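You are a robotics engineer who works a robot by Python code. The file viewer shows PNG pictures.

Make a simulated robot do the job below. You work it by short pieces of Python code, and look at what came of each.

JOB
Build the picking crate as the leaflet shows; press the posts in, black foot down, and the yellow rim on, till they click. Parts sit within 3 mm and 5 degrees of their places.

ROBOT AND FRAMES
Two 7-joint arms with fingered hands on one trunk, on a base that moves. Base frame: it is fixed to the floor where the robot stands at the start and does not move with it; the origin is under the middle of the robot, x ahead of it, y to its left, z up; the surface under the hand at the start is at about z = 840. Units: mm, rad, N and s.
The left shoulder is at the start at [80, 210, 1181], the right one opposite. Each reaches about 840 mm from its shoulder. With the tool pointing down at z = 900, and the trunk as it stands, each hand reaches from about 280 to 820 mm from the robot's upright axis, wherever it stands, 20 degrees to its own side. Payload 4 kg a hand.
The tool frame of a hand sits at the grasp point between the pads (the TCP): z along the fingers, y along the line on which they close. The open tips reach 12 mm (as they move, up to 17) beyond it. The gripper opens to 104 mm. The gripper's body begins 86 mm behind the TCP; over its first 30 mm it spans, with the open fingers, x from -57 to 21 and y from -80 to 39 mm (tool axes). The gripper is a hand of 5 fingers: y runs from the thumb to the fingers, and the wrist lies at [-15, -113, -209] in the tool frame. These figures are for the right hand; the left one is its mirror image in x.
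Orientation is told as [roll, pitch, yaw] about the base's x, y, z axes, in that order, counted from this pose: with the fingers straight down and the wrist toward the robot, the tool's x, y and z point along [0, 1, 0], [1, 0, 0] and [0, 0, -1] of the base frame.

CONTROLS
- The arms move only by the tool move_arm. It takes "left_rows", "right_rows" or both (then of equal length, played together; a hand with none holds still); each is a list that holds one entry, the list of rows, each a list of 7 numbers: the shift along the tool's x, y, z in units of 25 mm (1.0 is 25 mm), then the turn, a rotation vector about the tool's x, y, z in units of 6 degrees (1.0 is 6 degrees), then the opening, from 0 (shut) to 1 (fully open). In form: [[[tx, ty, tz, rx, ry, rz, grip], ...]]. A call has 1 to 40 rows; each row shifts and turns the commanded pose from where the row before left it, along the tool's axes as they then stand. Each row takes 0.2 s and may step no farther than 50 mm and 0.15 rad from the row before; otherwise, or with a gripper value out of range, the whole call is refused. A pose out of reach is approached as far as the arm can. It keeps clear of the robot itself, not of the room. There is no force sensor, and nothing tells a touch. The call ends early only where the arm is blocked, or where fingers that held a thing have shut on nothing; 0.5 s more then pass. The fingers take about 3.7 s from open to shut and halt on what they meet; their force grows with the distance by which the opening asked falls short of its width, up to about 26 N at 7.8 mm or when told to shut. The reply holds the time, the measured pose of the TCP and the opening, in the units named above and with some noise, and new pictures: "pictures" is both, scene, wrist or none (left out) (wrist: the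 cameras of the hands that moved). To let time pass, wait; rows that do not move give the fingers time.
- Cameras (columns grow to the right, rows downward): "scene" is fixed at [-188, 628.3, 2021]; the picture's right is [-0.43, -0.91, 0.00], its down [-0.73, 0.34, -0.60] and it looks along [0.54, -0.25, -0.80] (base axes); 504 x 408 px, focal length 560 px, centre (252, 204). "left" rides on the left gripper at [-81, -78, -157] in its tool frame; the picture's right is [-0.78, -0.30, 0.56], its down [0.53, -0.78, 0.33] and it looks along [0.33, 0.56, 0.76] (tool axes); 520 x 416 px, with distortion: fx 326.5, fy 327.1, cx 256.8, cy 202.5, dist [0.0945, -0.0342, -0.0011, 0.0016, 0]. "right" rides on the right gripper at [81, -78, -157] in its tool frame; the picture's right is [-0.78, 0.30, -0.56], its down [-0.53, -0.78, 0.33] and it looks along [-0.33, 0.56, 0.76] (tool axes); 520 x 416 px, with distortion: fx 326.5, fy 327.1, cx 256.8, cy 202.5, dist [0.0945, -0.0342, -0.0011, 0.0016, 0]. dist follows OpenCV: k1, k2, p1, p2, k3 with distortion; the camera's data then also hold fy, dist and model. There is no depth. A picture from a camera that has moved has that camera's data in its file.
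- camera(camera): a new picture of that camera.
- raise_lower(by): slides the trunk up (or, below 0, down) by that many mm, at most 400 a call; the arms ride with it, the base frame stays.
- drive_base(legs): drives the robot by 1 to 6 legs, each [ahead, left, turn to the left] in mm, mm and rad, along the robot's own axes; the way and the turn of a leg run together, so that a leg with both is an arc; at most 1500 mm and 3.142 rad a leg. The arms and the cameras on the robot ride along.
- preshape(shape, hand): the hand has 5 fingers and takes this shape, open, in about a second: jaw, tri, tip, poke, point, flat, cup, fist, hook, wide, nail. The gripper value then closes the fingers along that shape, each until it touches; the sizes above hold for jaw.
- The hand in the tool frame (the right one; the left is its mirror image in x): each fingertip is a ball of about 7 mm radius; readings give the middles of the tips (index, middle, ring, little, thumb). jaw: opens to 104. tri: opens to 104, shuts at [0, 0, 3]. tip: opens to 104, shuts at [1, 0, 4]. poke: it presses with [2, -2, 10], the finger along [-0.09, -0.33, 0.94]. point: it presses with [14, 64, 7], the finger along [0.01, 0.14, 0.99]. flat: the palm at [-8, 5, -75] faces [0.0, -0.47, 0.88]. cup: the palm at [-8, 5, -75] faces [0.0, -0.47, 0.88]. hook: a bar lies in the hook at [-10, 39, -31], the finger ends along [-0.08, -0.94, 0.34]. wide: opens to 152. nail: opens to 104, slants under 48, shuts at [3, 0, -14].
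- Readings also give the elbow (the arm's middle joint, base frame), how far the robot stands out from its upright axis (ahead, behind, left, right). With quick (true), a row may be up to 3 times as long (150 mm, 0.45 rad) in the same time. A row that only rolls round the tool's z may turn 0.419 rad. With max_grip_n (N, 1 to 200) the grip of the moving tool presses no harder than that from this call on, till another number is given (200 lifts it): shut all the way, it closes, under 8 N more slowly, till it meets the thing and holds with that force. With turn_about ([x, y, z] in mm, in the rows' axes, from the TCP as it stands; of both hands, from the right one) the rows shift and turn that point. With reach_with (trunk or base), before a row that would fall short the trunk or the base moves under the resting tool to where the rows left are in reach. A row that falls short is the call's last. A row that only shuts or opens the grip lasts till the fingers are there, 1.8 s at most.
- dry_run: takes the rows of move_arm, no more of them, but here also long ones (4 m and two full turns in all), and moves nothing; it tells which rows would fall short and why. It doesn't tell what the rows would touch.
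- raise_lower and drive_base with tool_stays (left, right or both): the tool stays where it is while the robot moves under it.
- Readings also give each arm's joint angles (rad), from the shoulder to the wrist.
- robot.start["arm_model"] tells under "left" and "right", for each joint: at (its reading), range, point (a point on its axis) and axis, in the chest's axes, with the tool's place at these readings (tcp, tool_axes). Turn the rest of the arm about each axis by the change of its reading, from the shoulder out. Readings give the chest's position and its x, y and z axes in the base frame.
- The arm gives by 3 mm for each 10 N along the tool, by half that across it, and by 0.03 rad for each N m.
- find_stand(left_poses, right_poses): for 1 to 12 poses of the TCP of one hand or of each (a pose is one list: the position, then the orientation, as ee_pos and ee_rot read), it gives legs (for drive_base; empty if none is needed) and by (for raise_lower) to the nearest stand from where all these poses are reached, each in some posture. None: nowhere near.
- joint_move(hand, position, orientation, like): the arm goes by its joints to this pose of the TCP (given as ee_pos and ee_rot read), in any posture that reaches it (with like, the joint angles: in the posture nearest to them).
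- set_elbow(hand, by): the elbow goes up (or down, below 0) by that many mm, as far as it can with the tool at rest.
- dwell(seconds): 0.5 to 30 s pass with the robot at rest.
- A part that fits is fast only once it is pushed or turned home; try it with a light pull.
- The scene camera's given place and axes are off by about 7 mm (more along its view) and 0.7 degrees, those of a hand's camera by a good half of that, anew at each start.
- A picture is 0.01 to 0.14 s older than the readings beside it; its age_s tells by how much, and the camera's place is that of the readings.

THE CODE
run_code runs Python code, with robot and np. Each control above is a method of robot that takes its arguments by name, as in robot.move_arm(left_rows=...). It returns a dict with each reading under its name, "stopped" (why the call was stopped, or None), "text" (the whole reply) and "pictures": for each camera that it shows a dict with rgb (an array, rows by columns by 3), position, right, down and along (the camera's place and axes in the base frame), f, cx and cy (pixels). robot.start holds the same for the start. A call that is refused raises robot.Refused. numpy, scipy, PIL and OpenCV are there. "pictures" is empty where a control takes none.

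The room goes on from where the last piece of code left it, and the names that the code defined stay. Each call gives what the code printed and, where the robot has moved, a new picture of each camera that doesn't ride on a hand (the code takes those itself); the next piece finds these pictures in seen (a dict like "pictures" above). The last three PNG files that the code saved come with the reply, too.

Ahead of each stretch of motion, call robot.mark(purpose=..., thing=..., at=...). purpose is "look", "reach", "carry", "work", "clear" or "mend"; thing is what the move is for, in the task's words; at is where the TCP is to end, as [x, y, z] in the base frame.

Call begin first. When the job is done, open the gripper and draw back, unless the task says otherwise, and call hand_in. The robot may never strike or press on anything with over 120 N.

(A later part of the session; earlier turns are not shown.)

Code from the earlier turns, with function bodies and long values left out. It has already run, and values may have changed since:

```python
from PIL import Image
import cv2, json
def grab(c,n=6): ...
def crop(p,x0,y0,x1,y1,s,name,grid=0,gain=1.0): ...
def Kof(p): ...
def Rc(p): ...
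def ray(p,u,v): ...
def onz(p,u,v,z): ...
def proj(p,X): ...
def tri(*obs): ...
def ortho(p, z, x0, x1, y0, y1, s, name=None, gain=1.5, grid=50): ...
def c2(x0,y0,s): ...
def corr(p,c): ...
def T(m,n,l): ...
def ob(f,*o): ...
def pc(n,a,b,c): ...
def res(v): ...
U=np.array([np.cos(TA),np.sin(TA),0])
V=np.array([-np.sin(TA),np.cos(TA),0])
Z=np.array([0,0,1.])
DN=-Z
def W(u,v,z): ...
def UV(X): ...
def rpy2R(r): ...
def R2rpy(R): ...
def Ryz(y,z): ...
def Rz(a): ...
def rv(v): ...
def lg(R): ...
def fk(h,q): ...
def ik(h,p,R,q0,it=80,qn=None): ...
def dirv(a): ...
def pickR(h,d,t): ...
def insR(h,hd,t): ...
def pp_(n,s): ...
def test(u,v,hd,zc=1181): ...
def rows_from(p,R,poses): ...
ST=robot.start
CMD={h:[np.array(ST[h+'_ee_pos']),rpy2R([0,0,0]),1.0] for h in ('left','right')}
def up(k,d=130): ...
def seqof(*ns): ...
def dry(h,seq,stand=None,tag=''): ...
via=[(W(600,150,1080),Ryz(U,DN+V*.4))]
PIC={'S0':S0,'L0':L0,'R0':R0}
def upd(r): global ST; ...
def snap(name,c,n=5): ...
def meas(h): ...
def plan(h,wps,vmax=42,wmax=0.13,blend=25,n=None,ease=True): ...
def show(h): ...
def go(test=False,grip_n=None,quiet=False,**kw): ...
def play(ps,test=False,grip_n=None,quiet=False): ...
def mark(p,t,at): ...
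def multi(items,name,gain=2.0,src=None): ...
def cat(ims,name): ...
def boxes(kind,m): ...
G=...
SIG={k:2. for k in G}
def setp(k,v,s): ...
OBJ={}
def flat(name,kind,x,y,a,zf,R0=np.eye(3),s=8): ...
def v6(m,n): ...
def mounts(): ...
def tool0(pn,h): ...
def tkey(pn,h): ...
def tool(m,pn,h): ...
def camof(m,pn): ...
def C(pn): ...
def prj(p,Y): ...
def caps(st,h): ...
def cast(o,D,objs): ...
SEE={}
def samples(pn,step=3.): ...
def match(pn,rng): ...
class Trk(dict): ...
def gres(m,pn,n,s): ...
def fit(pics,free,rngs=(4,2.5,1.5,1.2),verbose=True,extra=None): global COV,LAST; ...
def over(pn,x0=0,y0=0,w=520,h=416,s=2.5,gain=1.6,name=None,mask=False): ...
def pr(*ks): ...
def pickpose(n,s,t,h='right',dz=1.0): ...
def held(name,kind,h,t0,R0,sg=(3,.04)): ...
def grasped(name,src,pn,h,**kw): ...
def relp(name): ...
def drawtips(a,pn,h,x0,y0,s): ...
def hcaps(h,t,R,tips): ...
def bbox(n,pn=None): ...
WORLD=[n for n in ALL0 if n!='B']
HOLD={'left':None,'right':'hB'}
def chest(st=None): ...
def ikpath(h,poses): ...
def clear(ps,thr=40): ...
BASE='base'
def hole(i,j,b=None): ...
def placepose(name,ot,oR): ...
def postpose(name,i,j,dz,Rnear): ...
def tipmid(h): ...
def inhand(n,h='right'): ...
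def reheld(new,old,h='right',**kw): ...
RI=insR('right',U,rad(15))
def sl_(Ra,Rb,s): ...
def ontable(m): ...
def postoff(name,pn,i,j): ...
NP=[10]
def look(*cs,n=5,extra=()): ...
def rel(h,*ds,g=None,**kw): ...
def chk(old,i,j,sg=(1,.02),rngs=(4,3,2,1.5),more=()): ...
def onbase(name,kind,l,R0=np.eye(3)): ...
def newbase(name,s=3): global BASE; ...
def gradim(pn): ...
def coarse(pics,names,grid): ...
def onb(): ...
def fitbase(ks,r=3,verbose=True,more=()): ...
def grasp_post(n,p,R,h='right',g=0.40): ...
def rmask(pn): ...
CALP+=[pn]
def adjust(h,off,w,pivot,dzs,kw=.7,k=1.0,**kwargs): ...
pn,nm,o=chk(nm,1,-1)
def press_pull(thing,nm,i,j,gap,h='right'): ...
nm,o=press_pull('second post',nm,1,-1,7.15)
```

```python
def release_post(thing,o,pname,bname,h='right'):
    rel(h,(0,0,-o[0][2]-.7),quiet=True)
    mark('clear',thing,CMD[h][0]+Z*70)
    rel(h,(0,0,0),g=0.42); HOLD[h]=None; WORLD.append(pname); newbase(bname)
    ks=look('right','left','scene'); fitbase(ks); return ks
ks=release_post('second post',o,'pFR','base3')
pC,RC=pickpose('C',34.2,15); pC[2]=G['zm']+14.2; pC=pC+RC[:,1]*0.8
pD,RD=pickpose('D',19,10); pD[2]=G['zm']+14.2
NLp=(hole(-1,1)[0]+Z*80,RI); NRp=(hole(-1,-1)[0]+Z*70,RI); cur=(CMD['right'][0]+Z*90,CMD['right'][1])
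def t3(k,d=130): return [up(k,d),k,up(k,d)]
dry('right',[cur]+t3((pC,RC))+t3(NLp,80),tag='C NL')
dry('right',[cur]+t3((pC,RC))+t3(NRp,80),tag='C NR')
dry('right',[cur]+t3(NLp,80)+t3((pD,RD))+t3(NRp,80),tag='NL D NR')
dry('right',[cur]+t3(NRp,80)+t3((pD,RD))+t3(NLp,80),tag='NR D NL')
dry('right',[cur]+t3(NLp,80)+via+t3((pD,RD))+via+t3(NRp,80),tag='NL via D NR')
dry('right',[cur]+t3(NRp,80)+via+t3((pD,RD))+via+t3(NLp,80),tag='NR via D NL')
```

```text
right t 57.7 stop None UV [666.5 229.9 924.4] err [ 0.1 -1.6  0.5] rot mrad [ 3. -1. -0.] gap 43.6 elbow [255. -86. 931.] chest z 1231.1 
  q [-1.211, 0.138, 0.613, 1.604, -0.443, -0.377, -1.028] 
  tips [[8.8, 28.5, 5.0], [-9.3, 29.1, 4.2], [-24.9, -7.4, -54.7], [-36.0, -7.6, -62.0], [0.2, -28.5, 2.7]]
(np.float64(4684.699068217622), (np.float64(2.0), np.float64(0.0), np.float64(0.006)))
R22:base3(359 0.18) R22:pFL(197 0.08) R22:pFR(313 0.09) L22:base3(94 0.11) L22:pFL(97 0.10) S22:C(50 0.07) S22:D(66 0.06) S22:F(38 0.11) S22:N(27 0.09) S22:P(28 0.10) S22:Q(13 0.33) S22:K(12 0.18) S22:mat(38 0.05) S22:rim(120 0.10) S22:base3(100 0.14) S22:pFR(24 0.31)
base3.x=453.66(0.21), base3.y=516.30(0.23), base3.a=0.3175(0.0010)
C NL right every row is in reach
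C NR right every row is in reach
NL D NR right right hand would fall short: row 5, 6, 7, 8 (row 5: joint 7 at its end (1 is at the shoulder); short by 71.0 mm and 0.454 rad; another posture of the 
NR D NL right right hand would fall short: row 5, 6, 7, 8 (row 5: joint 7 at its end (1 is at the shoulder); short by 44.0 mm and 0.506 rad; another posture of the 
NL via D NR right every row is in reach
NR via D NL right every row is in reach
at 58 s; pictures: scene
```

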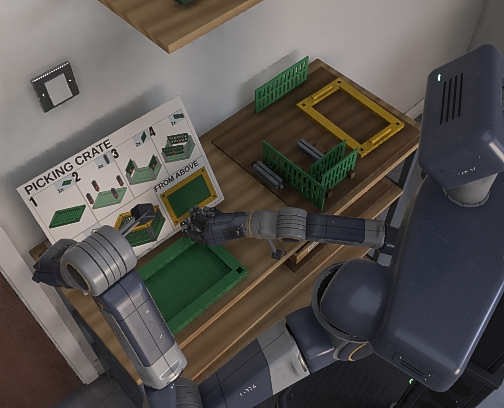

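```python
p0,R0_=CMD['right'][:2]
wp=[(p0+W(-8,0,85),R0_),(W(680,-90,1010),sl_(R0_,RC,.9)),(pC+Z*85,RC,0.40)]
ps=go(right=wp+[(pC,RC)],test=True); clear(ps)
ps=go(right=wp,test=True)
```

```text
19 rows: every row is in reach
right clearance {'table': (9.3, 'fing1', 19.0), 'pFR': (5.9, 'thumb', 0.3), 'N': (35.5, 'elbow', 12.0), 'C': (7.7, 'thumb', 19.0), 'K': (1.0, 'thumb', 19.0), 'mat': (0.7, 'fing1', 19.0)} 
  end q [ 0.7   0.94 -0.59  0.73  1.1  -1.87 -1.51] elbow [ 456. -241. 1040.]
17 rows: every row is in reach
at 58 s; pictures: scene
```

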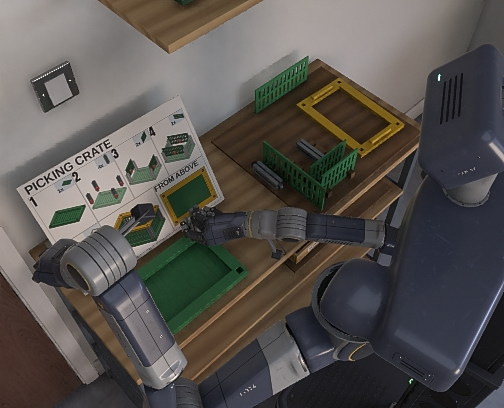

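```python
wp=[(p0+W(-8,0,95),R0_),(W(675,-90,1040),sl_(R0_,RC,.9)),(pC+Z*50,RC,0.40)]
ps=go(right=wp,test=True); clear(ps)
mark('reach','third post',pC)
play(ps)
ks=look('right','scene'); CALP+=ks
fit(CALP,lambda k:True,rngs=(2.5,1.5,1.2),verbose=False); pr('right','zb','zm','C','K',tkey(ks[0],'right'))
fit(ks,['T'],rngs=(1.2,))
over(ks[0],name='a.png',s=2.5,gain=2);
tK,RK=OBJ['K'][1](G); print(RK.T@(OBJ['C'][1](G)[0]-tK),G['kl'])
```

```text
19 rows: every row is in reach
right clearance {'table': (30.9, 'cam', 0.3), 'pFR': (5.9, 'thumb', 0.3), 'N': (37.5, 'elbow', 12.0), 'C': (31.1, 'fing1', 19.0), 'K': (33.0, 'thumb', 19.0)} 
  end q [ 0.74  0.99 -0.62  0.83  1.18 -1.95 -1.4 ] elbow [ 460. -253. 1053.]
right t 62.5 stop None UV [ 685.3 -160.6  911.2] err [-1.  -2.2 -1.6] rot mrad [ 1. -1. -6.] gap 42.7 elbow [ 450. -286. 1077.] chest z 1230.9 
  q [0.859, 1.063, -0.939, 0.864, 1.461, -1.836, -1.367] 
  tips [[8.6, 27.6, 4.9], [-9.3, 28.1, 3.8], [-24.9, -7.4, -54.7], [-36.0, -7.6, -62.0], [0.2, -28.5, 2.7]]
zm=848.75(0.28), zb=857.57(0.27), C.x=667.91(0.20), C.y=56.71(0.22), C.a=3.4648(0.0010), K.x=610.43(0.21), K.y=62.29(0.23), K.a=0.3262(0.0010), right.0=-0.78(0.25), right.1=-2.97(0.20), right.2=-0.01(0.31), right.3=-0.0037(0.0005), right.4=0.0007(0.0004), right.5=-0.0038(0.0005), Tr62.5.0=0.07(0.29), Tr62.5.1=0.39(0.27), Tr62.5.2=1.10(0.18), Tr62.5.3=0.0010(0.0007), Tr62.5.4=-0.0008(0.0007), Tr62.5.5=0.0014(0.0006)
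R23:C(204 0.09) R23:N(100 0.08) R23:P(270 0.08) R23:Q(99 0.06) R23:K(208 0.12) R23:base3(32 0.10) R23:pFR(21 0.29) S23:C(47 0.07) S23:D(68 0.08) S23:F(20 0.08) S23:N(29 0.08) S23:P(29 0.12) S23:Q(9 0.68) S23:K(11 0.15) S23:mat(33 0.05) S23:rim(56 0.09) S23:base3(124 0.08) S23:pFR(91 0.13)
[ 52.66 -23.71  12.03] 77.88017367098361
at 62 s; pictures: scene, a.png
```

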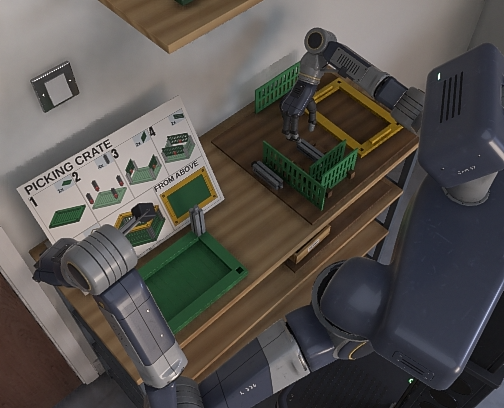

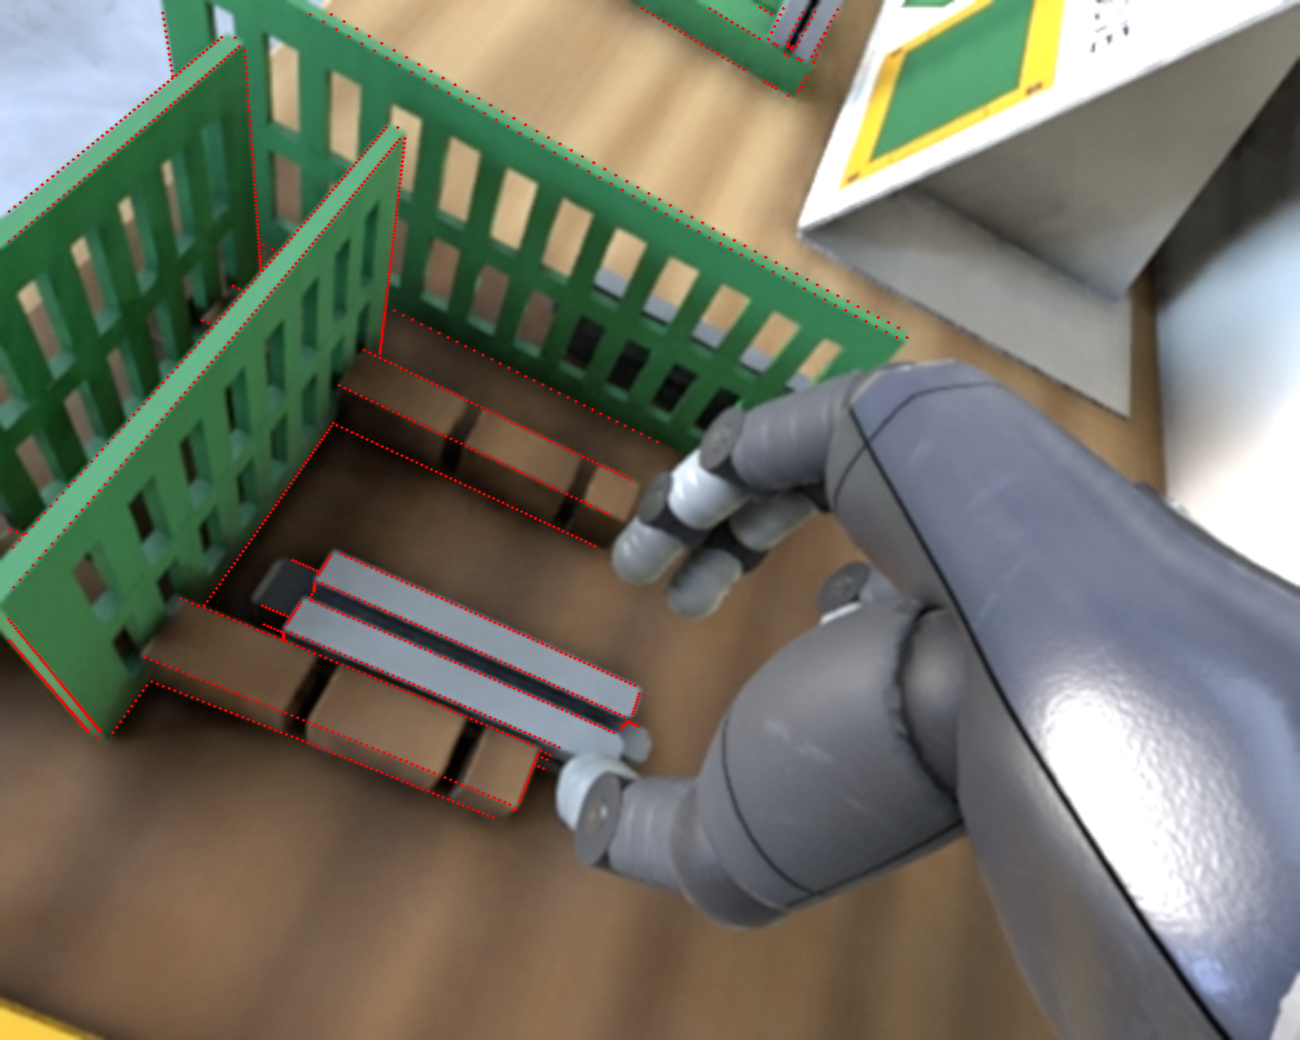

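```python
pC,RC=pickpose('C',34.6,15); pC[2]=G['zm']+14.2; pC=pC+RC[:,1]*1.3
go(right=[(pC,RC,0.40)],vmax=22)
pn,=look('right'); fit([pn],['T'],rngs=(3,2,1.5))
t,R=tool(G,pn,'right'); ot,oR=OBJ['C'][1](G)
print([(oR.T@(t+R@np.array(ST['right_fingertips'][i])-ot)).round(1) for i in(0,1,4)])
Image.fromarray(drawtips(over(pn,110,150,220,220,5,gain=2),pn,'right',110,150,5)).save('a.png')
```

```text
right t 64.5 stop None UV [ 686.6 -159.3  863.2] err [-0.  -1.   0.3] rot mrad [ 3. -3. -4.] gap 42.1 elbow [ 451. -274. 1061.] chest z 1230.9 
  q [0.833, 1.007, -0.949, 0.768, 1.414, -1.763, -1.471] 
  tips [[8.6, 27.6, 4.9], [-8.1, 26.5, 4.0], [-24.9, -7.4, -54.7], [-36.0, -7.6, -62.0], [0.2, -28.5, 2.7]]
R24:C(262 0.07) R24:N(90 0.10) R24:P(198 0.09) R24:Q(7 0.04) R24:K(243 0.13) R24:mat(7 0.22)
[array([ -0.2, -28.1,  24.6]), array([ -3.6, -26.9,  40.9]), array([-0.4, 28.1, 33. ])]
at 64 s; pictures: scene, a.png
```

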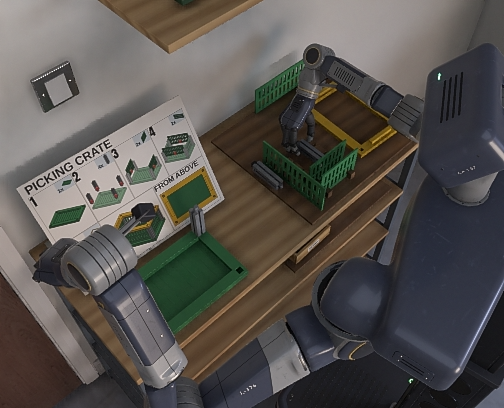

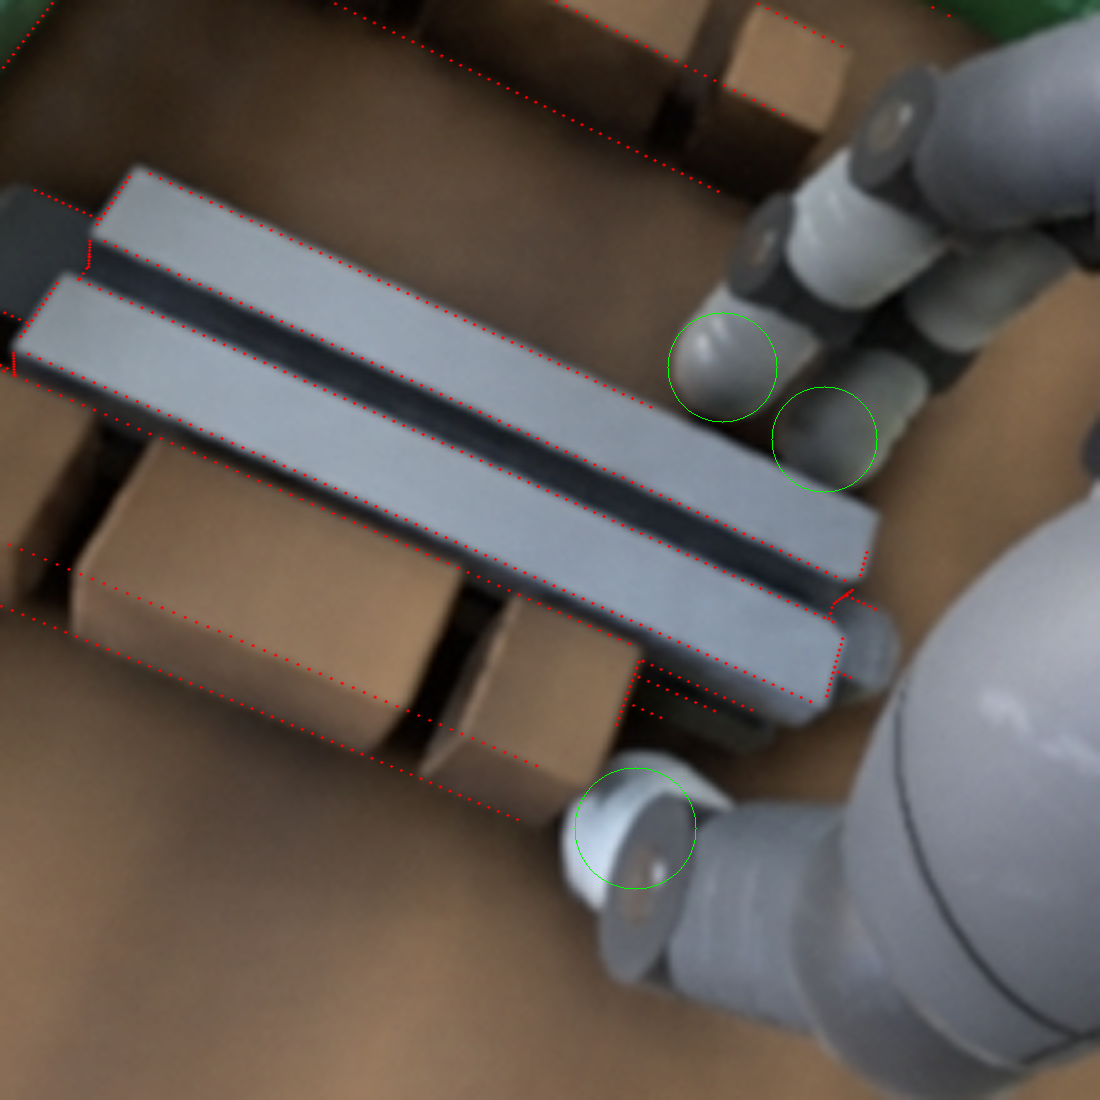

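```python
def close_on(n,h='right',d=(0,0,0),N=10):
    rel(h,d,g=0.0,grip_n=N) if not any(d) else play({h:[(CMD[h][0]+W(*d),CMD[h][1],CMD[h][2]),(CMD[h][0]+W(*d),CMD[h][1],0.0)]},grip_n=N)
    WORLD.remove(n); pn,=look(h,extra=['~'+n]); fit([pn],['T'],rngs=(3,2),verbose=False)
    nm='h%d'%NP[0]; grasped(nm,n,pn,h); SEE[pn]=WORLD+[nm]; HOLD[h]=nm
    if OBJ[n][0]!='rim': G[nm+'.1']=tipmid(h)-relp(nm)[0][1]
    fit([pn],[nm],rngs=(5,4,3,2,1.5)); inhand(nm,h); return pn,nm
pn,nm=close_on('C',d=(.9,.9,0)); p1=pn
mark('carry','third post',hole(-1,1)[0]+Z*80)
rel('right',(0,.5,5),(0,.5,7))
pn,=look('right'); n2='h%d'%NP[0]; reheld(n2,nm); SEE[pn]=WORLD+[n2]; fit([pn],['T',n2],rngs=(5,4,3,2,1.5)); inhand(n2); nm=n2
cat([over(p1,90,150,240,200,3),over(pn,90,150,240,200,3)],'a.png')
pH,RH=postpose(nm,-1,1,19,RI); print(UV(pH)); p0=CMD['right'][0]
wp=[(p0+W(8,5,140),RC),(W(640,40,1060),sl_(RC,RH,.4)),(W(550,330,1050),sl_(RC,RH,.9)),(pH+Z*50,RH),(pH,RH)]
ps=go(right=wp+[(pH-Z*22,RH)],test=True); clear(ps,60)
ps=go(right=wp,test=True)
```

```text
right t 66.6 stop None UV [ 686.3 -158.4  863.2] err [-1.2 -1.1  0.3] rot mrad [ 3. -3. -6.] gap 17.4 elbow [ 451. -276. 1062.] chest z 1230.9 
  q [0.829, 1.009, -0.949, 0.764, 1.414, -1.763, -1.47] 
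  tips [[8.9, 14.7, 4.0], [-9.0, 14.2, 4.4], [-25.5, -6.5, -59.3], [-36.6, -7.7, -65.8], [0.1, -19.8, 3.3]]
R25:N(91 0.13) R25:P(188 0.09) R25:Q(6 0.26) R25:K(251 0.24) R25:mat(3 0.07) R25:h25(200 0.07)
h25.0=0.00(0.18), h25.1=-1.30(0.31), h25.2=-0.21(0.67), h25.3=-0.0028(0.0113), h25.4=-0.0009(0.0177), h25.5=0.0008(0.0067)
  t [32.88 -2.79 10.9 ] tips in part frame [array([  0.5, -17.4,  25. ]), array([ -4.4, -16.9,  42.2]), array([-1. , 17.1, 33.6])]
right t 67.5 stop None UV [ 684.7 -158.   873.7] err [-2.8 -1.6 -1.2] rot mrad [ 1. -3. -6.] gap 17.0 elbow [ 450. -277. 1065.] chest z 1230.8 
  q [0.836, 1.014, -0.941, 0.798, 1.415, -1.78, -1.442] 
  tips [[8.3, 13.5, 4.7], [-7.8, 14.2, 3.0], [-24.6, -4.9, -64.9], [-37.2, -6.2, -69.5], [0.1, -19.8, 3.3]]
R26:N(90 0.13) R26:P(234 0.13) R26:Q(15 0.07) R26:K(244 0.23) R26:base3(7 0.03) R26:h26(254 0.08)
h26.0=0.00(0.21), h26.1=-0.28(0.31), h26.2=0.31(0.73), h26.3=-0.0131(0.0076), h26.4=-0.0453(0.0155), h26.5=-0.0103(0.0061)
  t [32.33 -3.25 12.72] tips in part frame [array([  0.2, -16.5,  25.5]), array([ -3. , -17. ,  41.4]), array([-0.4, 16.9, 33.4])]
[517.98 463.27 956.81]
23 rows: every row is in reach
right clearance {'table': (29.7, 'fing1', 0.3), 'table*': (1.6, 'held', 23.0), 'P*': (13.8, 'held', 0.3), 'Q*': (53.9, 'held', 0.3), 'K': (5.3, 'thumb', 0.3), 'K*': (1.5, 'held', 0.3), 'mat': (21.0, 'fing1', 0.3), 'mat*': (14.3, 'held', 0.3), 'shelf': (42.4, 'wrist', 8.0), 'N*': (52.5, 'held', 7.3), 'base3*': (0.0, 'held', 22.0)} 
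  end q [-0.76  1.02 -1.43  0.9  -0.35 -1.19  0.36] elbow [ 424.   78. 1072.]
22 rows: every row is in reach
at 67 s; pictures: scene, a.png
```

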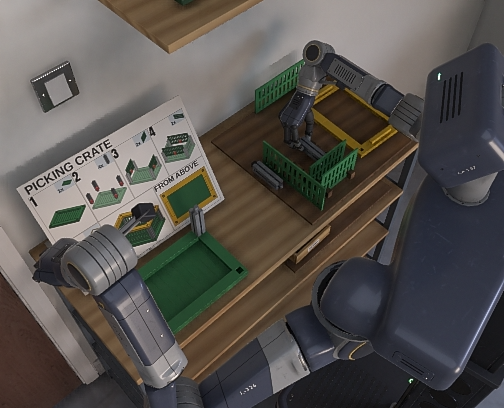

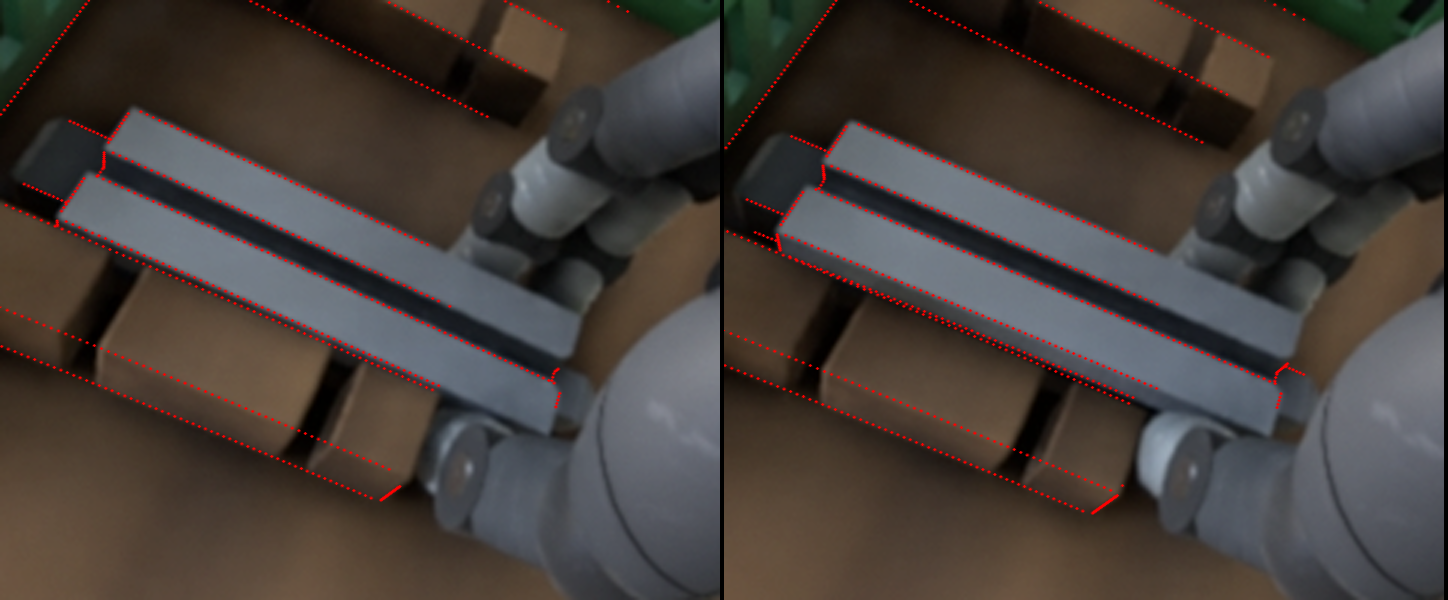

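```python
go(right=[(p0+W(3,4,25),RC),(p0+W(8,6,95),RC)])
pn,=look('right'); n2='h%d'%NP[0]; reheld(n2,nm); SEE[pn]=WORLD+[n2]; fit([pn],['T',n2],rngs=(5,4,3,2,1.5)); inhand(n2); nm=n2
over(pn,90,150,240,200,3,name='a.png')
pH,RH=postpose(nm,-1,1,19,RI); print(UV(pH))
wp=[(W(690,-140,1025),sl_(RC,RH,.05)),(W(640,40,1060),sl_(RC,RH,.45)),(W(550,330,1050),sl_(RC,RH,.9)),(pH+Z*50,RH),(pH,RH)]
ps=go(right=wp,test=True); clear(ps,60)
```

```text
right t 68.7 stop None UV [ 692.  -151.1  969.6] err [-3.5 -0.7 -0.3] rot mrad [ 1. -3. -4.] gap 17.3 elbow [ 468. -287. 1097.] chest z 1231.2 
  q [0.834, 1.148, -0.89, 0.904, 1.51, -1.908, -1.258] 
  tips [[8.3, 13.5, 4.7], [-7.8, 14.2, 3.0], [-25.2, -4.8, -65.8], [-37.2, -6.2, -69.5], [0.1, -19.8, 3.3]]
R27:F(3 0.08) R27:N(105 0.08) R27:P(164 0.10) R27:Q(116 0.18) R27:K(142 0.11) R27:base3(86 0.09) R27:pFR(71 0.29) R27:h27(338 0.06)
h27.0=-0.02(0.14), h27.1=-0.22(0.20), h27.2=-0.28(0.48), h27.3=0.0097(0.0033), h27.4=0.0046(0.0085), h27.5=-0.0085(0.0036)
  t [32.34 -3.86 12.26] tips in part frame [array([ -0. , -16.9,  25.5]), array([ -3.1, -17.2,  41.4]), array([-0.8, 16.6, 33.1])]
[518.24 463.48 956.71]
20 rows: every row is in reach
right clearance {'P*': (28.9, 'held', 0.3), 'shelf': (44.1, 'wrist', 5.0), 'N*': (51.2, 'held', 5.3), 'base3*': (6.0, 'held', 20.0), 'table*': (23.6, 'held', 20.0)} 
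  end q [-0.74  1.03 -1.4   0.96 -0.36 -1.2   0.31] elbow [ 429.   75. 1074.]
at 69 s; pictures: scene, a.png
```

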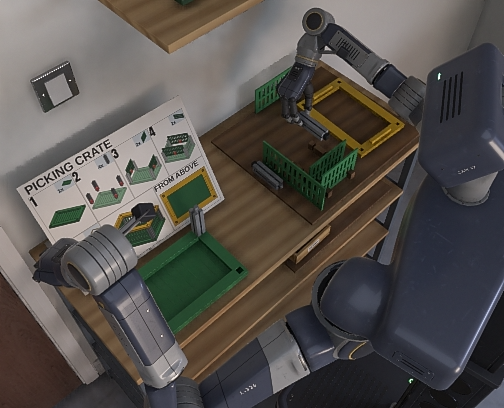

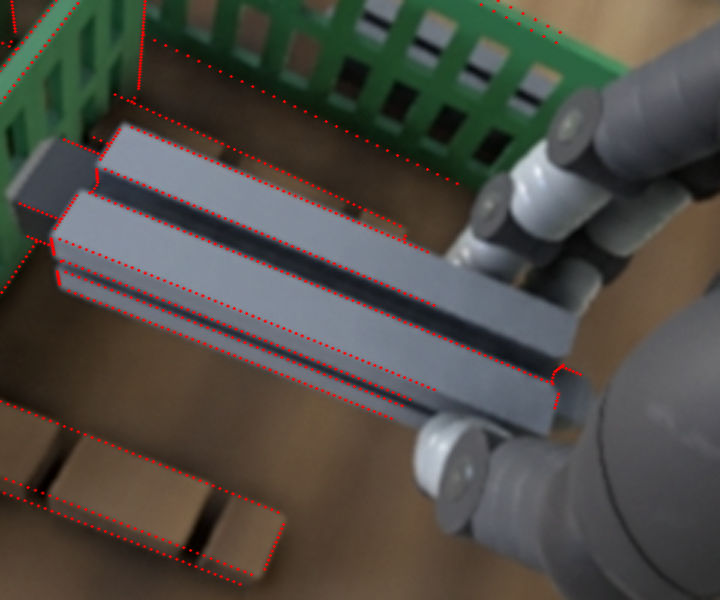

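```python
play(ps)
pn,nm,o=chk(nm,-1,1,rngs=(5,4,3,2,1.5))
NP[0]-=1; kl,=look('left'); fit([pn,kl],['T',nm],rngs=(3,2,1.5)); o=postoff(nm,pn,-1,1)
over(pn,0,0,360,330,3,name='a.png'); over(kl,340,140,180,220,4,name='b.png');
```

```text
right t 73.1 stop None UV [516.  463.5 956.3] err [-2.2  0.  -0.4] rot mrad [ 1. -0. -1.] gap 17.3 elbow [ 440.   80. 1082.] chest z 1229.2 
  q [-0.721, 1.056, -1.473, 0.995, -0.316, -1.246, 0.337] 
  tips [[9.3, 13.2, 4.1], [-9.9, 14.2, 4.0], [-25.2, -4.8, -65.8], [-37.2, -6.2, -69.5], [1.0, -20.7, 3.0]]
R28:base3(251 0.19) R28:pFL(188 0.24) R28:h28(339 0.06)
shoulder off [-5.67  1.7  17.49] foot tip off [-6.05  1.87  5.5 ] rot [13.89 31.67 -3.38]
h28.0=0.22(0.11), h28.1=-0.17(0.16), h28.2=-0.28(0.40), h28.3=-0.0036(0.0031), h28.4=0.0326(0.0072), h28.5=0.0129(0.0032)
  t [32.99 -3.57 10.93] tips in part frame [array([  0.2, -16.6,  24.8]), array([ -4.8, -17.4,  43.3]), array([-0.6, 17.4, 32.8])]
R28:base3(251 0.19) R28:pFL(188 0.24) R28:h28(339 0.06) L28:base3(77 0.11) L28:pFL(97 0.08) L28:h28(7 0.73)
shoulder off [-5.78  1.66 17.5 ] foot tip off [-6.19  1.82  5.51] rot [12.82 34.72 -3.18]
at 73 s; pictures: scene, a.png, b.png
```

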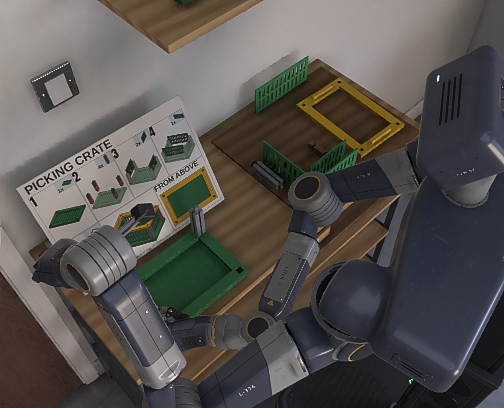

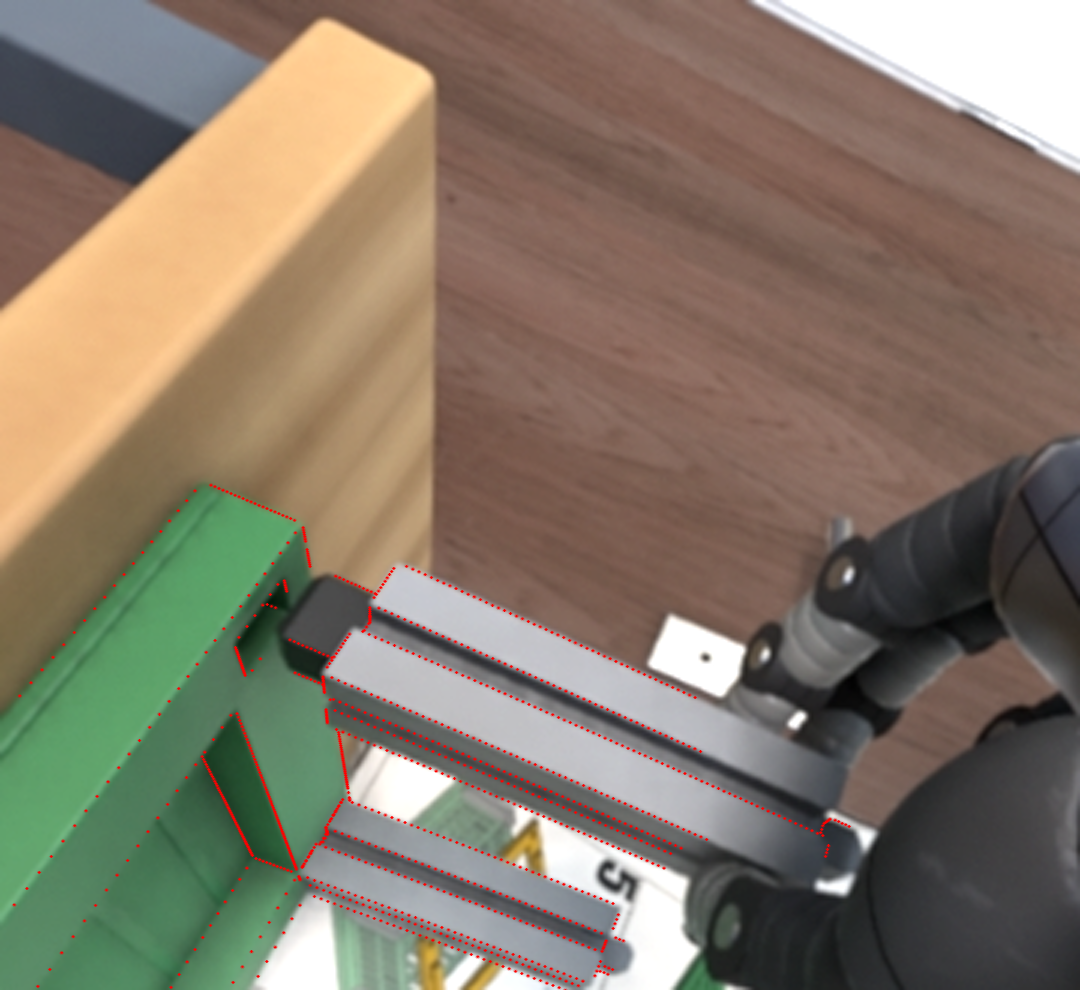

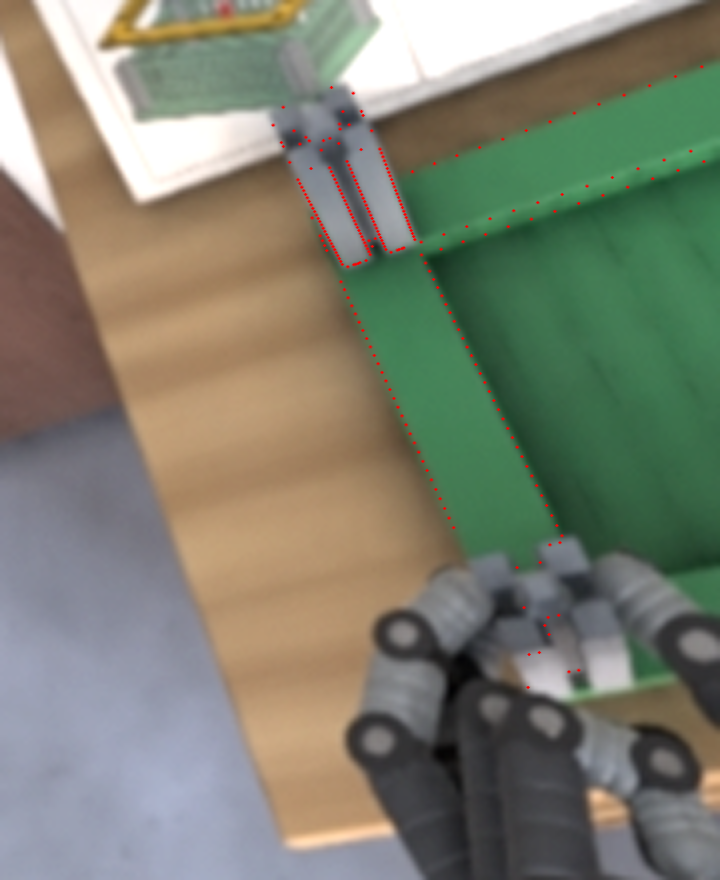

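```python
def unmask(pn,X,r):
    uv=proj(C(pn),X)[0]; cv2.circle(rmask(pn),(int(uv[0]),int(uv[1])),r,0,-1)
for i in range(3,6): SIG[f'{nm}.{i}']=.04
t,R=OBJ[nm][1](G,kl); unmask(kl,t+R[:,2]*45,17); fit([pn,kl],['T',nm],rngs=(2,1.5,1.2)); o=postoff(nm,pn,-1,1)
adjust('right',o[0],o[1],hole(-1,1)[0]+o[0],[-1,-1],kw=.9)
pn,nm,o=chk(nm,-1,1)
NP[0]-=1; kl,=look('left'); t,R=OBJ[nm][1](G,kl); unmask(kl,t+R[:,2]*45,17); fit([pn,kl],['T',nm],rngs=(2,1.5,1.2)); o=postoff(nm,pn,-1,1)
over(pn,55,160,160,130,6,name='a.png');
```

```text
R28:base3(247 0.19) R28:pFL(161 0.21) R28:h28(337 0.06) L28:base3(74 0.11) L28:pFL(95 0.08) L28:h28(13 0.53)
shoulder off [-5.87  1.64 17.51] foot tip off [-6.3   1.78  5.51] rot [12.3  35.87 -2.5 ]
right t 74.5 stop None UV [521.1 461.  955.2] err [-0.4 -1.8  0.4] rot mrad [2. 3. 3.] gap 17.4 elbow [ 439.   78. 1078.] chest z 1229.2 
  q [-0.71, 1.051, -1.492, 0.997, -0.339, -1.241, 0.335] 
  tips [[9.3, 13.2, 4.1], [-9.9, 14.2, 4.0], [-25.2, -4.8, -65.8], [-37.2, -6.2, -69.5], [1.0, -20.7, 3.0]]
R29:base3(269 0.19) R29:pFL(197 0.24) R29:h29(335 0.06)
shoulder off [ 0.33 -0.88 16.6 ] foot tip off [ 0.21 -0.84  4.6 ] rot [3.5  9.75 3.87]
h29.0=-0.01(0.11), h29.1=0.08(0.19), h29.2=0.18(0.47), h29.3=0.0026(0.0032), h29.4=0.0022(0.0072), h29.5=-0.0008(0.0032)
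  t [32.99 -3.55 10.99] tips in part frame [array([  0.4, -16.5,  24.8]), array([ -4.4, -17.3,  43.4]), array([-0.4, 17.5, 32.8])]
R29:base3(264 0.20) R29:pFL(166 0.18) R29:h29(334 0.06) L29:base3(72 0.13) L29:pFL(94 0.08) L29:h29(12 0.31)
shoulder off [ 0.42 -0.85 16.58] foot tip off [ 0.29 -0.81  4.58] rot [ 3.36 10.07  3.94]
at 75 s; pictures: scene, a.png
```

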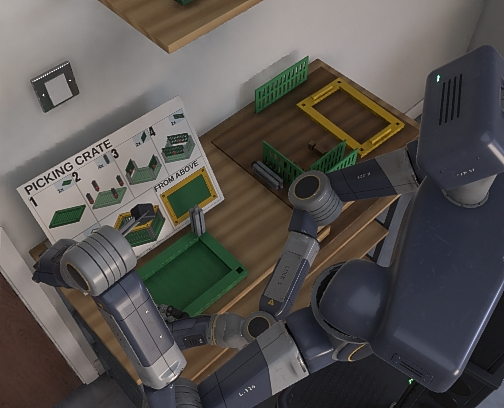

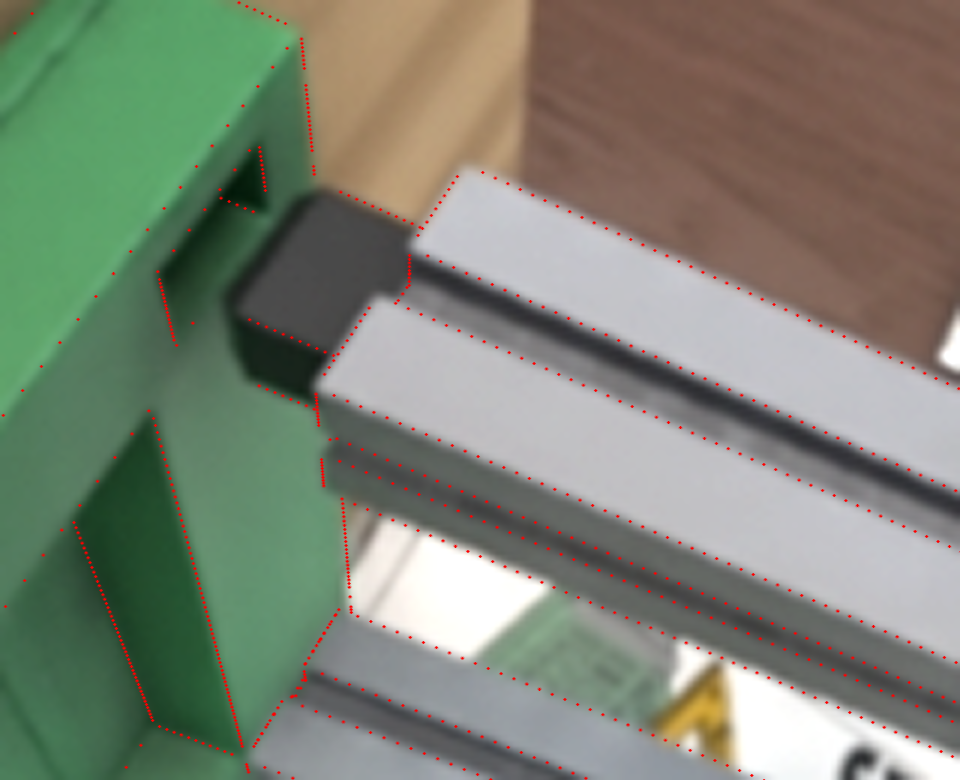

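```python
adjust('right',o[0],o[1],hole(-1,1)[0]+o[0],[-2.5,-3.5,-3.5],kw=.5,k=.8)
pn,nm,o=chk(nm,-1,1)
assert o[0][2]<8.6 and np.linalg.norm(o[0][:2])<1.2
nm,o=press_pull('third post',nm,-1,1,o[0][2])
```

```text
right t 75.5 stop None UV [519.6 462.4 945.1] err [-1.1 -1.2 -0.2] rot mrad [-3.  1. -5.] gap 17.2 elbow [ 433.   79. 1074.] chest z 1229.2 
  q [-0.735, 1.042, -1.492, 0.953, -0.347, -1.236, 0.353] 
  tips [[9.3, 13.2, 4.1], [-9.9, 14.2, 4.0], [-25.2, -4.8, -65.8], [-37.2, -6.2, -69.5], [1.0, -20.7, 3.0]]
R30:base3(263 0.19) R30:pFL(182 0.19) R30:h30(331 0.05)
shoulder off [-0.06 -0.36  6.93] foot tip off [-0.14 -0.39 -5.07] rot [-2.19  7.17 -5.94]
h30.0=-0.00(0.11), h30.1=-0.04(0.18), h30.2=-0.15(0.45), h30.3=-0.0002(0.0032), h30.4=0.0035(0.0078), h30.5=0.0012(0.0034)
  t [33.03 -3.54 10.76] tips in part frame [array([  0.3, -16.5,  24.8]), array([ -4.5, -17.3,  43.4]), array([-0.5, 17.5, 32.8])]
right t 76.6 stop None UV [520.1 463.  938.1] err [-0.7 -0.6  3.8] rot mrad [-0. -1. -1.] gap 17.2 elbow [ 431.   80. 1073.] chest z 1229.0 
  q [-0.749, 1.03, -1.494, 0.923, -0.363, -1.222, 0.377] 
  tips [[7.9, 13.1, 5.2], [-9.9, 14.2, 4.0], [-25.2, -4.8, -65.8], [-37.2, -6.2, -69.5], [-0.5, -20.0, 2.6]]
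R31:base3(181 0.29) R31:pFL(176 0.21) R31:h31(284 0.05)
shoulder off [-0.31 -0.08 -1.08] foot tip off [ -0.37  -0.1  -13.08] rot [-1.69  4.74 -3.06]
h31.0=-0.07(0.49), h31.1=-0.04(0.32), h31.2=0.30(0.73), h31.3=-0.0005(0.0038), h31.4=0.0005(0.0150), h31.5=-0.0026(0.0060)
  t [32.96 -3.66 11.04] tips in part frame [array([ -0.8, -16.5,  25.9]), array([ -4.2, -17.3,  43.4]), array([-0.2, 16.7, 34.3])]
right t 77.5 stop None UV [520.3 463.5 941.1] err [-0.4 -0.1 -1. ] rot mrad [-2.  0. -3.] gap 16.3 elbow [ 431.   78. 1074.] chest z 1229.1 
  q [-0.737, 1.033, -1.491, 0.946, -0.358, -1.23, 0.36] 
  tips [[8.8, 12.3, 5.0], [-8.1, 14.3, 4.3], [-25.2, -4.8, -65.8], [-37.2, -6.2, -69.5], [0.3, -20.9, 2.5]]
shoulder off [ 0.25 -0.38  3.66] foot tip off [ 0.01 -0.39 -8.33] rot [-0.69 19.71 -0.25]
at 77 s; pictures: scene, a.png
```

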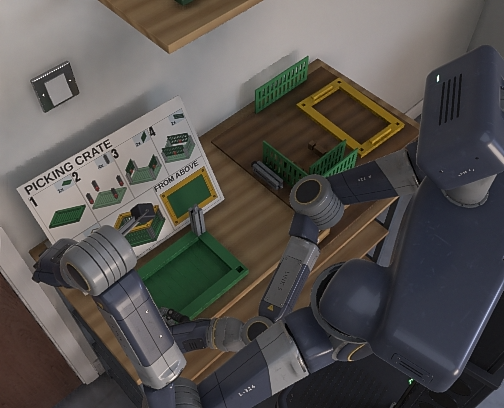

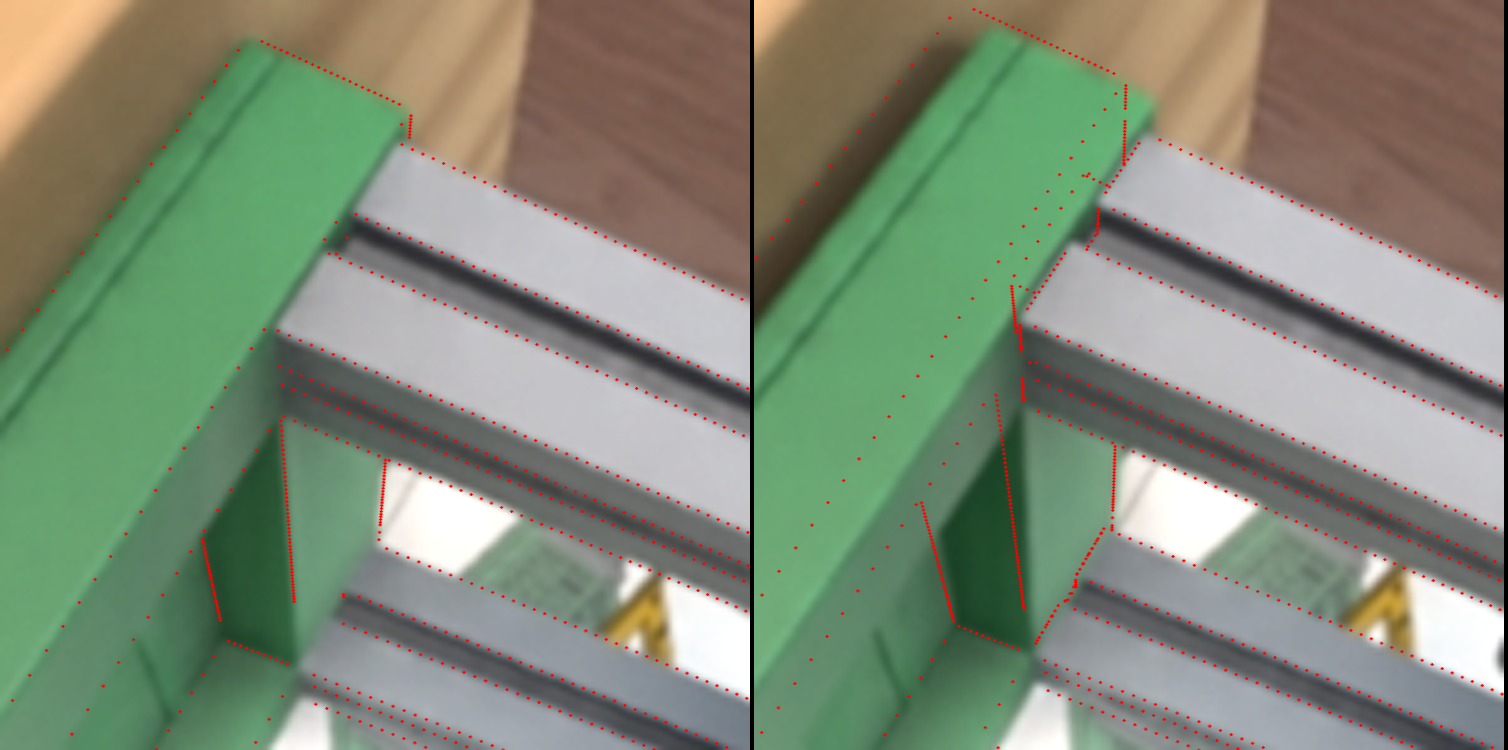

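```python
ks=release_post('third post',o,'pNL','base4')
def panelgrasp(n,ydir,depth=18):
    t,R=OBJ[n][1](G); y=R[:,0]*np.sign(R[:,0]@ydir); return t+Z*(G['PH']-depth+3.6)+y*.7,Ryz(y,DN)
pN,RN=panelgrasp('N',-V); print(UV(pN))
p0,R0_=CMD['right'][:2]; pl0,Rl0=CMD['left'][:2]
Rvia=Ryz(U,DN+V*.4); Rw=Ryz(U*.8-V*.6,DN+V*.2+U*.2)
wr_=[(p0+W(-10,0,75),R0_),(W(540,330,1070),sl_(R0_,Rvia,.3)),(W(620,0,1080),Rvia),(W(650,-280,1050),Rw)]
wl_=[(W(540,540,1190),sl_(Rl0,RN,.35),.8),(W(600,250,1120),sl_(Rl0,RN,.85),.45),(pN+Z*90,RN,.27),(pN+Z*45,RN,.27)]
ps=go(right=wr_,left=wl_,test=True); clear(ps,60)
```

```text
right t 79.9 stop None UV [520.3 462.5 938.6] err [-0.4 -1.1  0.8] rot mrad [-2. -1. -1.] gap 43.8 elbow [ 432.   78. 1074.] chest z 1229.2 
  q [-0.74, 1.028, -1.492, 0.935, -0.363, -1.225, 0.368] 
  tips [[8.9, 28.5, 4.4], [-7.7, 28.7, 3.8], [-25.4, -6.4, -56.5], [-35.8, -7.5, -61.8], [-0.7, -29.6, 3.0]]
(np.float64(4833.754395663461), (np.float64(3.0), np.float64(1.0), np.float64(-0.006)))
R33:base4(189 0.31) R33:pFL(159 0.21) R33:pNL(384 0.07) L33:base4(83 0.14) L33:pFL(95 0.10) L33:pNL(13 0.34) S33:D(68 0.08) S33:F(38 0.10) S33:N(18 0.09) S33:P(20 0.07) S33:K(23 0.08) S33:mat(40 0.05) S33:rim(121 0.10) S33:base4(111 0.10) S33:pFR(91 0.15)
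base4.x=454.21(0.21), base4.y=516.47(0.16), base4.a=0.3135(0.0008)
[614.12 -45.45 924.5 ]
27 rows: every row is in reach
left clearance {'shelf': (20.2, 'wrist', 18.7), 'P': (32.5, 'fing0', 27.0), 'N': (55.5, 'thumb', 27.0)} 
  end q [-0.26  1.13 -0.91  1.02  1.25 -1.33 -0.73] elbow [ 448.  291. 1091.]
right clearance {'pNL': (6.3, 'thumb', 0.3), 'N': (35.9, 'elbow', 12.7), 'Q': (46.7, 'elbow', 13.3)} 
  end q [ 0.89  0.63 -0.21  2.    0.24 -1.88  0.41] elbow [ 381. -223.  975.]
at 80 s; pictures: scene
```

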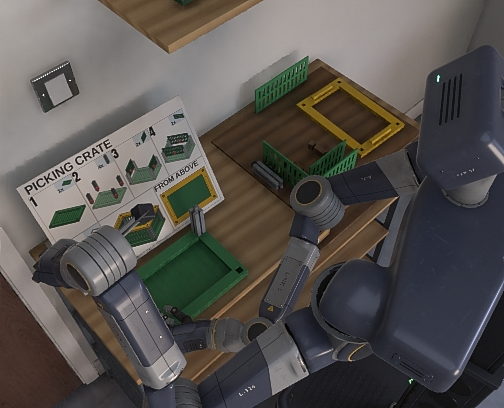

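```python
wr_=[(p0+W(-10,0,80),R0_),(W(535,330,1085),sl_(R0_,Rvia,.3)),(W(610,0,1105),Rvia),(W(650,-270,1075),Rw)]
pD,RD=pickpose('D',19,15); pD[2]=G['zm']+14.2
dry('right',wr_+t3((pD,RD))+via+t3(NRp,80),tag='a')
dry('right',wr_+t3((pD,RD))+[(W(600,100,1040),Rvia)]+t3(NRp,80),tag='b')
ps=go(right=wr_,left=wl_,test=True); clear(ps,60)
WORLD.remove('N'); q={'right':plan('right',wr_+[up((pD,RD)),(pD,RD)])}; clear(q,60); WORLD.append('N')
def armarm(ps):
    A={h:ikpath(h,ps[h]) for h in ps}; best=(1e9,)
    for i in range(len(ps['left'])):
        X={}
        for h in ps:
            q,sh,el,wr=A[h][i]; L=hcaps(h,*ps[h][i][:2],ST[h+'_fingertips'])+[('fore',el,wr,42),('elbow',el,el,55)]
            if HOLD[h]:
                a,b=relp(HOLD[h]); B=boxes(OBJ[HOLD[h]][0],G); lo,hi=B[:,:3].min(0),B[:,3:6].max(0); t,R=ps[h][i][:2]
                for x in(lo[0],hi[0]):
                    for z in(lo[2],hi[2]): L.append(('held',t+R@(a+b@np.array([x,lo[1],z])),t+R@(a+b@np.array([x,hi[1],z])),0))
            s=np.linspace(0,1,10)[:,None]; X[h]=(np.concatenate([a+(b-a)*s for _,a,b,_ in L]),np.repeat([l[3] for l in L],10),L)
        d=np.linalg.norm(X['left'][0][:,None]-X['right'][0][None],axis=2)-X['left'][1][:,None]-X['right'][1][None]; k=np.unravel_index(d.argmin(),d.shape)
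        if d.min()<best[0]: best=(d.min().round(),i+1,X['left'][2][k[0]//10][0],X['right'][2][k[1]//10][0])
    print('arm-arm',best)
armarm(ps)
```

```text
a right every row is in reach
b right every row is in reach
27 rows: every row is in reach
left clearance {'shelf': (20.2, 'wrist', 18.7), 'P': (32.5, 'fing0', 27.0), 'N': (55.5, 'thumb', 27.0)} 
  end q [-0.26  1.13 -0.91  1.02  1.25 -1.33 -0.73] elbow [ 448.  291. 1091.]
right clearance {'pNL': (6.3, 'thumb', 0.3), 'N': (36.5, 'elbow', 13.7), 'Q': (46.4, 'elbow', 15.3)} 
  end q [ 1.13  0.78 -0.53  2.01  0.44 -1.9   0.66] elbow [ 370. -284. 1004.]
right clearance {'pNL': (6.3, 'thumb', 0.3), 'other': (47.7, 'wrist', 4.7), 'Q': (45.4, 'palm', 36.7), 'P': (16.1, 'palm', 37.0), 'D': (9.5, 'fing0', 37.0), 'K': (21.9, 'fing1', 37.0), 'table': (10.3, 'fing1', 37.0), 'mat': (1.5, 'fing1', 37.0)} 
  end q [-0.75  0.5   0.52  1.42 -0.97 -1.84  1.87] elbow [328.  -8. 958.]
arm-arm (np.float64(49.0), 17, 'fing0', 'fing0')
at 80 s; pictures: scene
```

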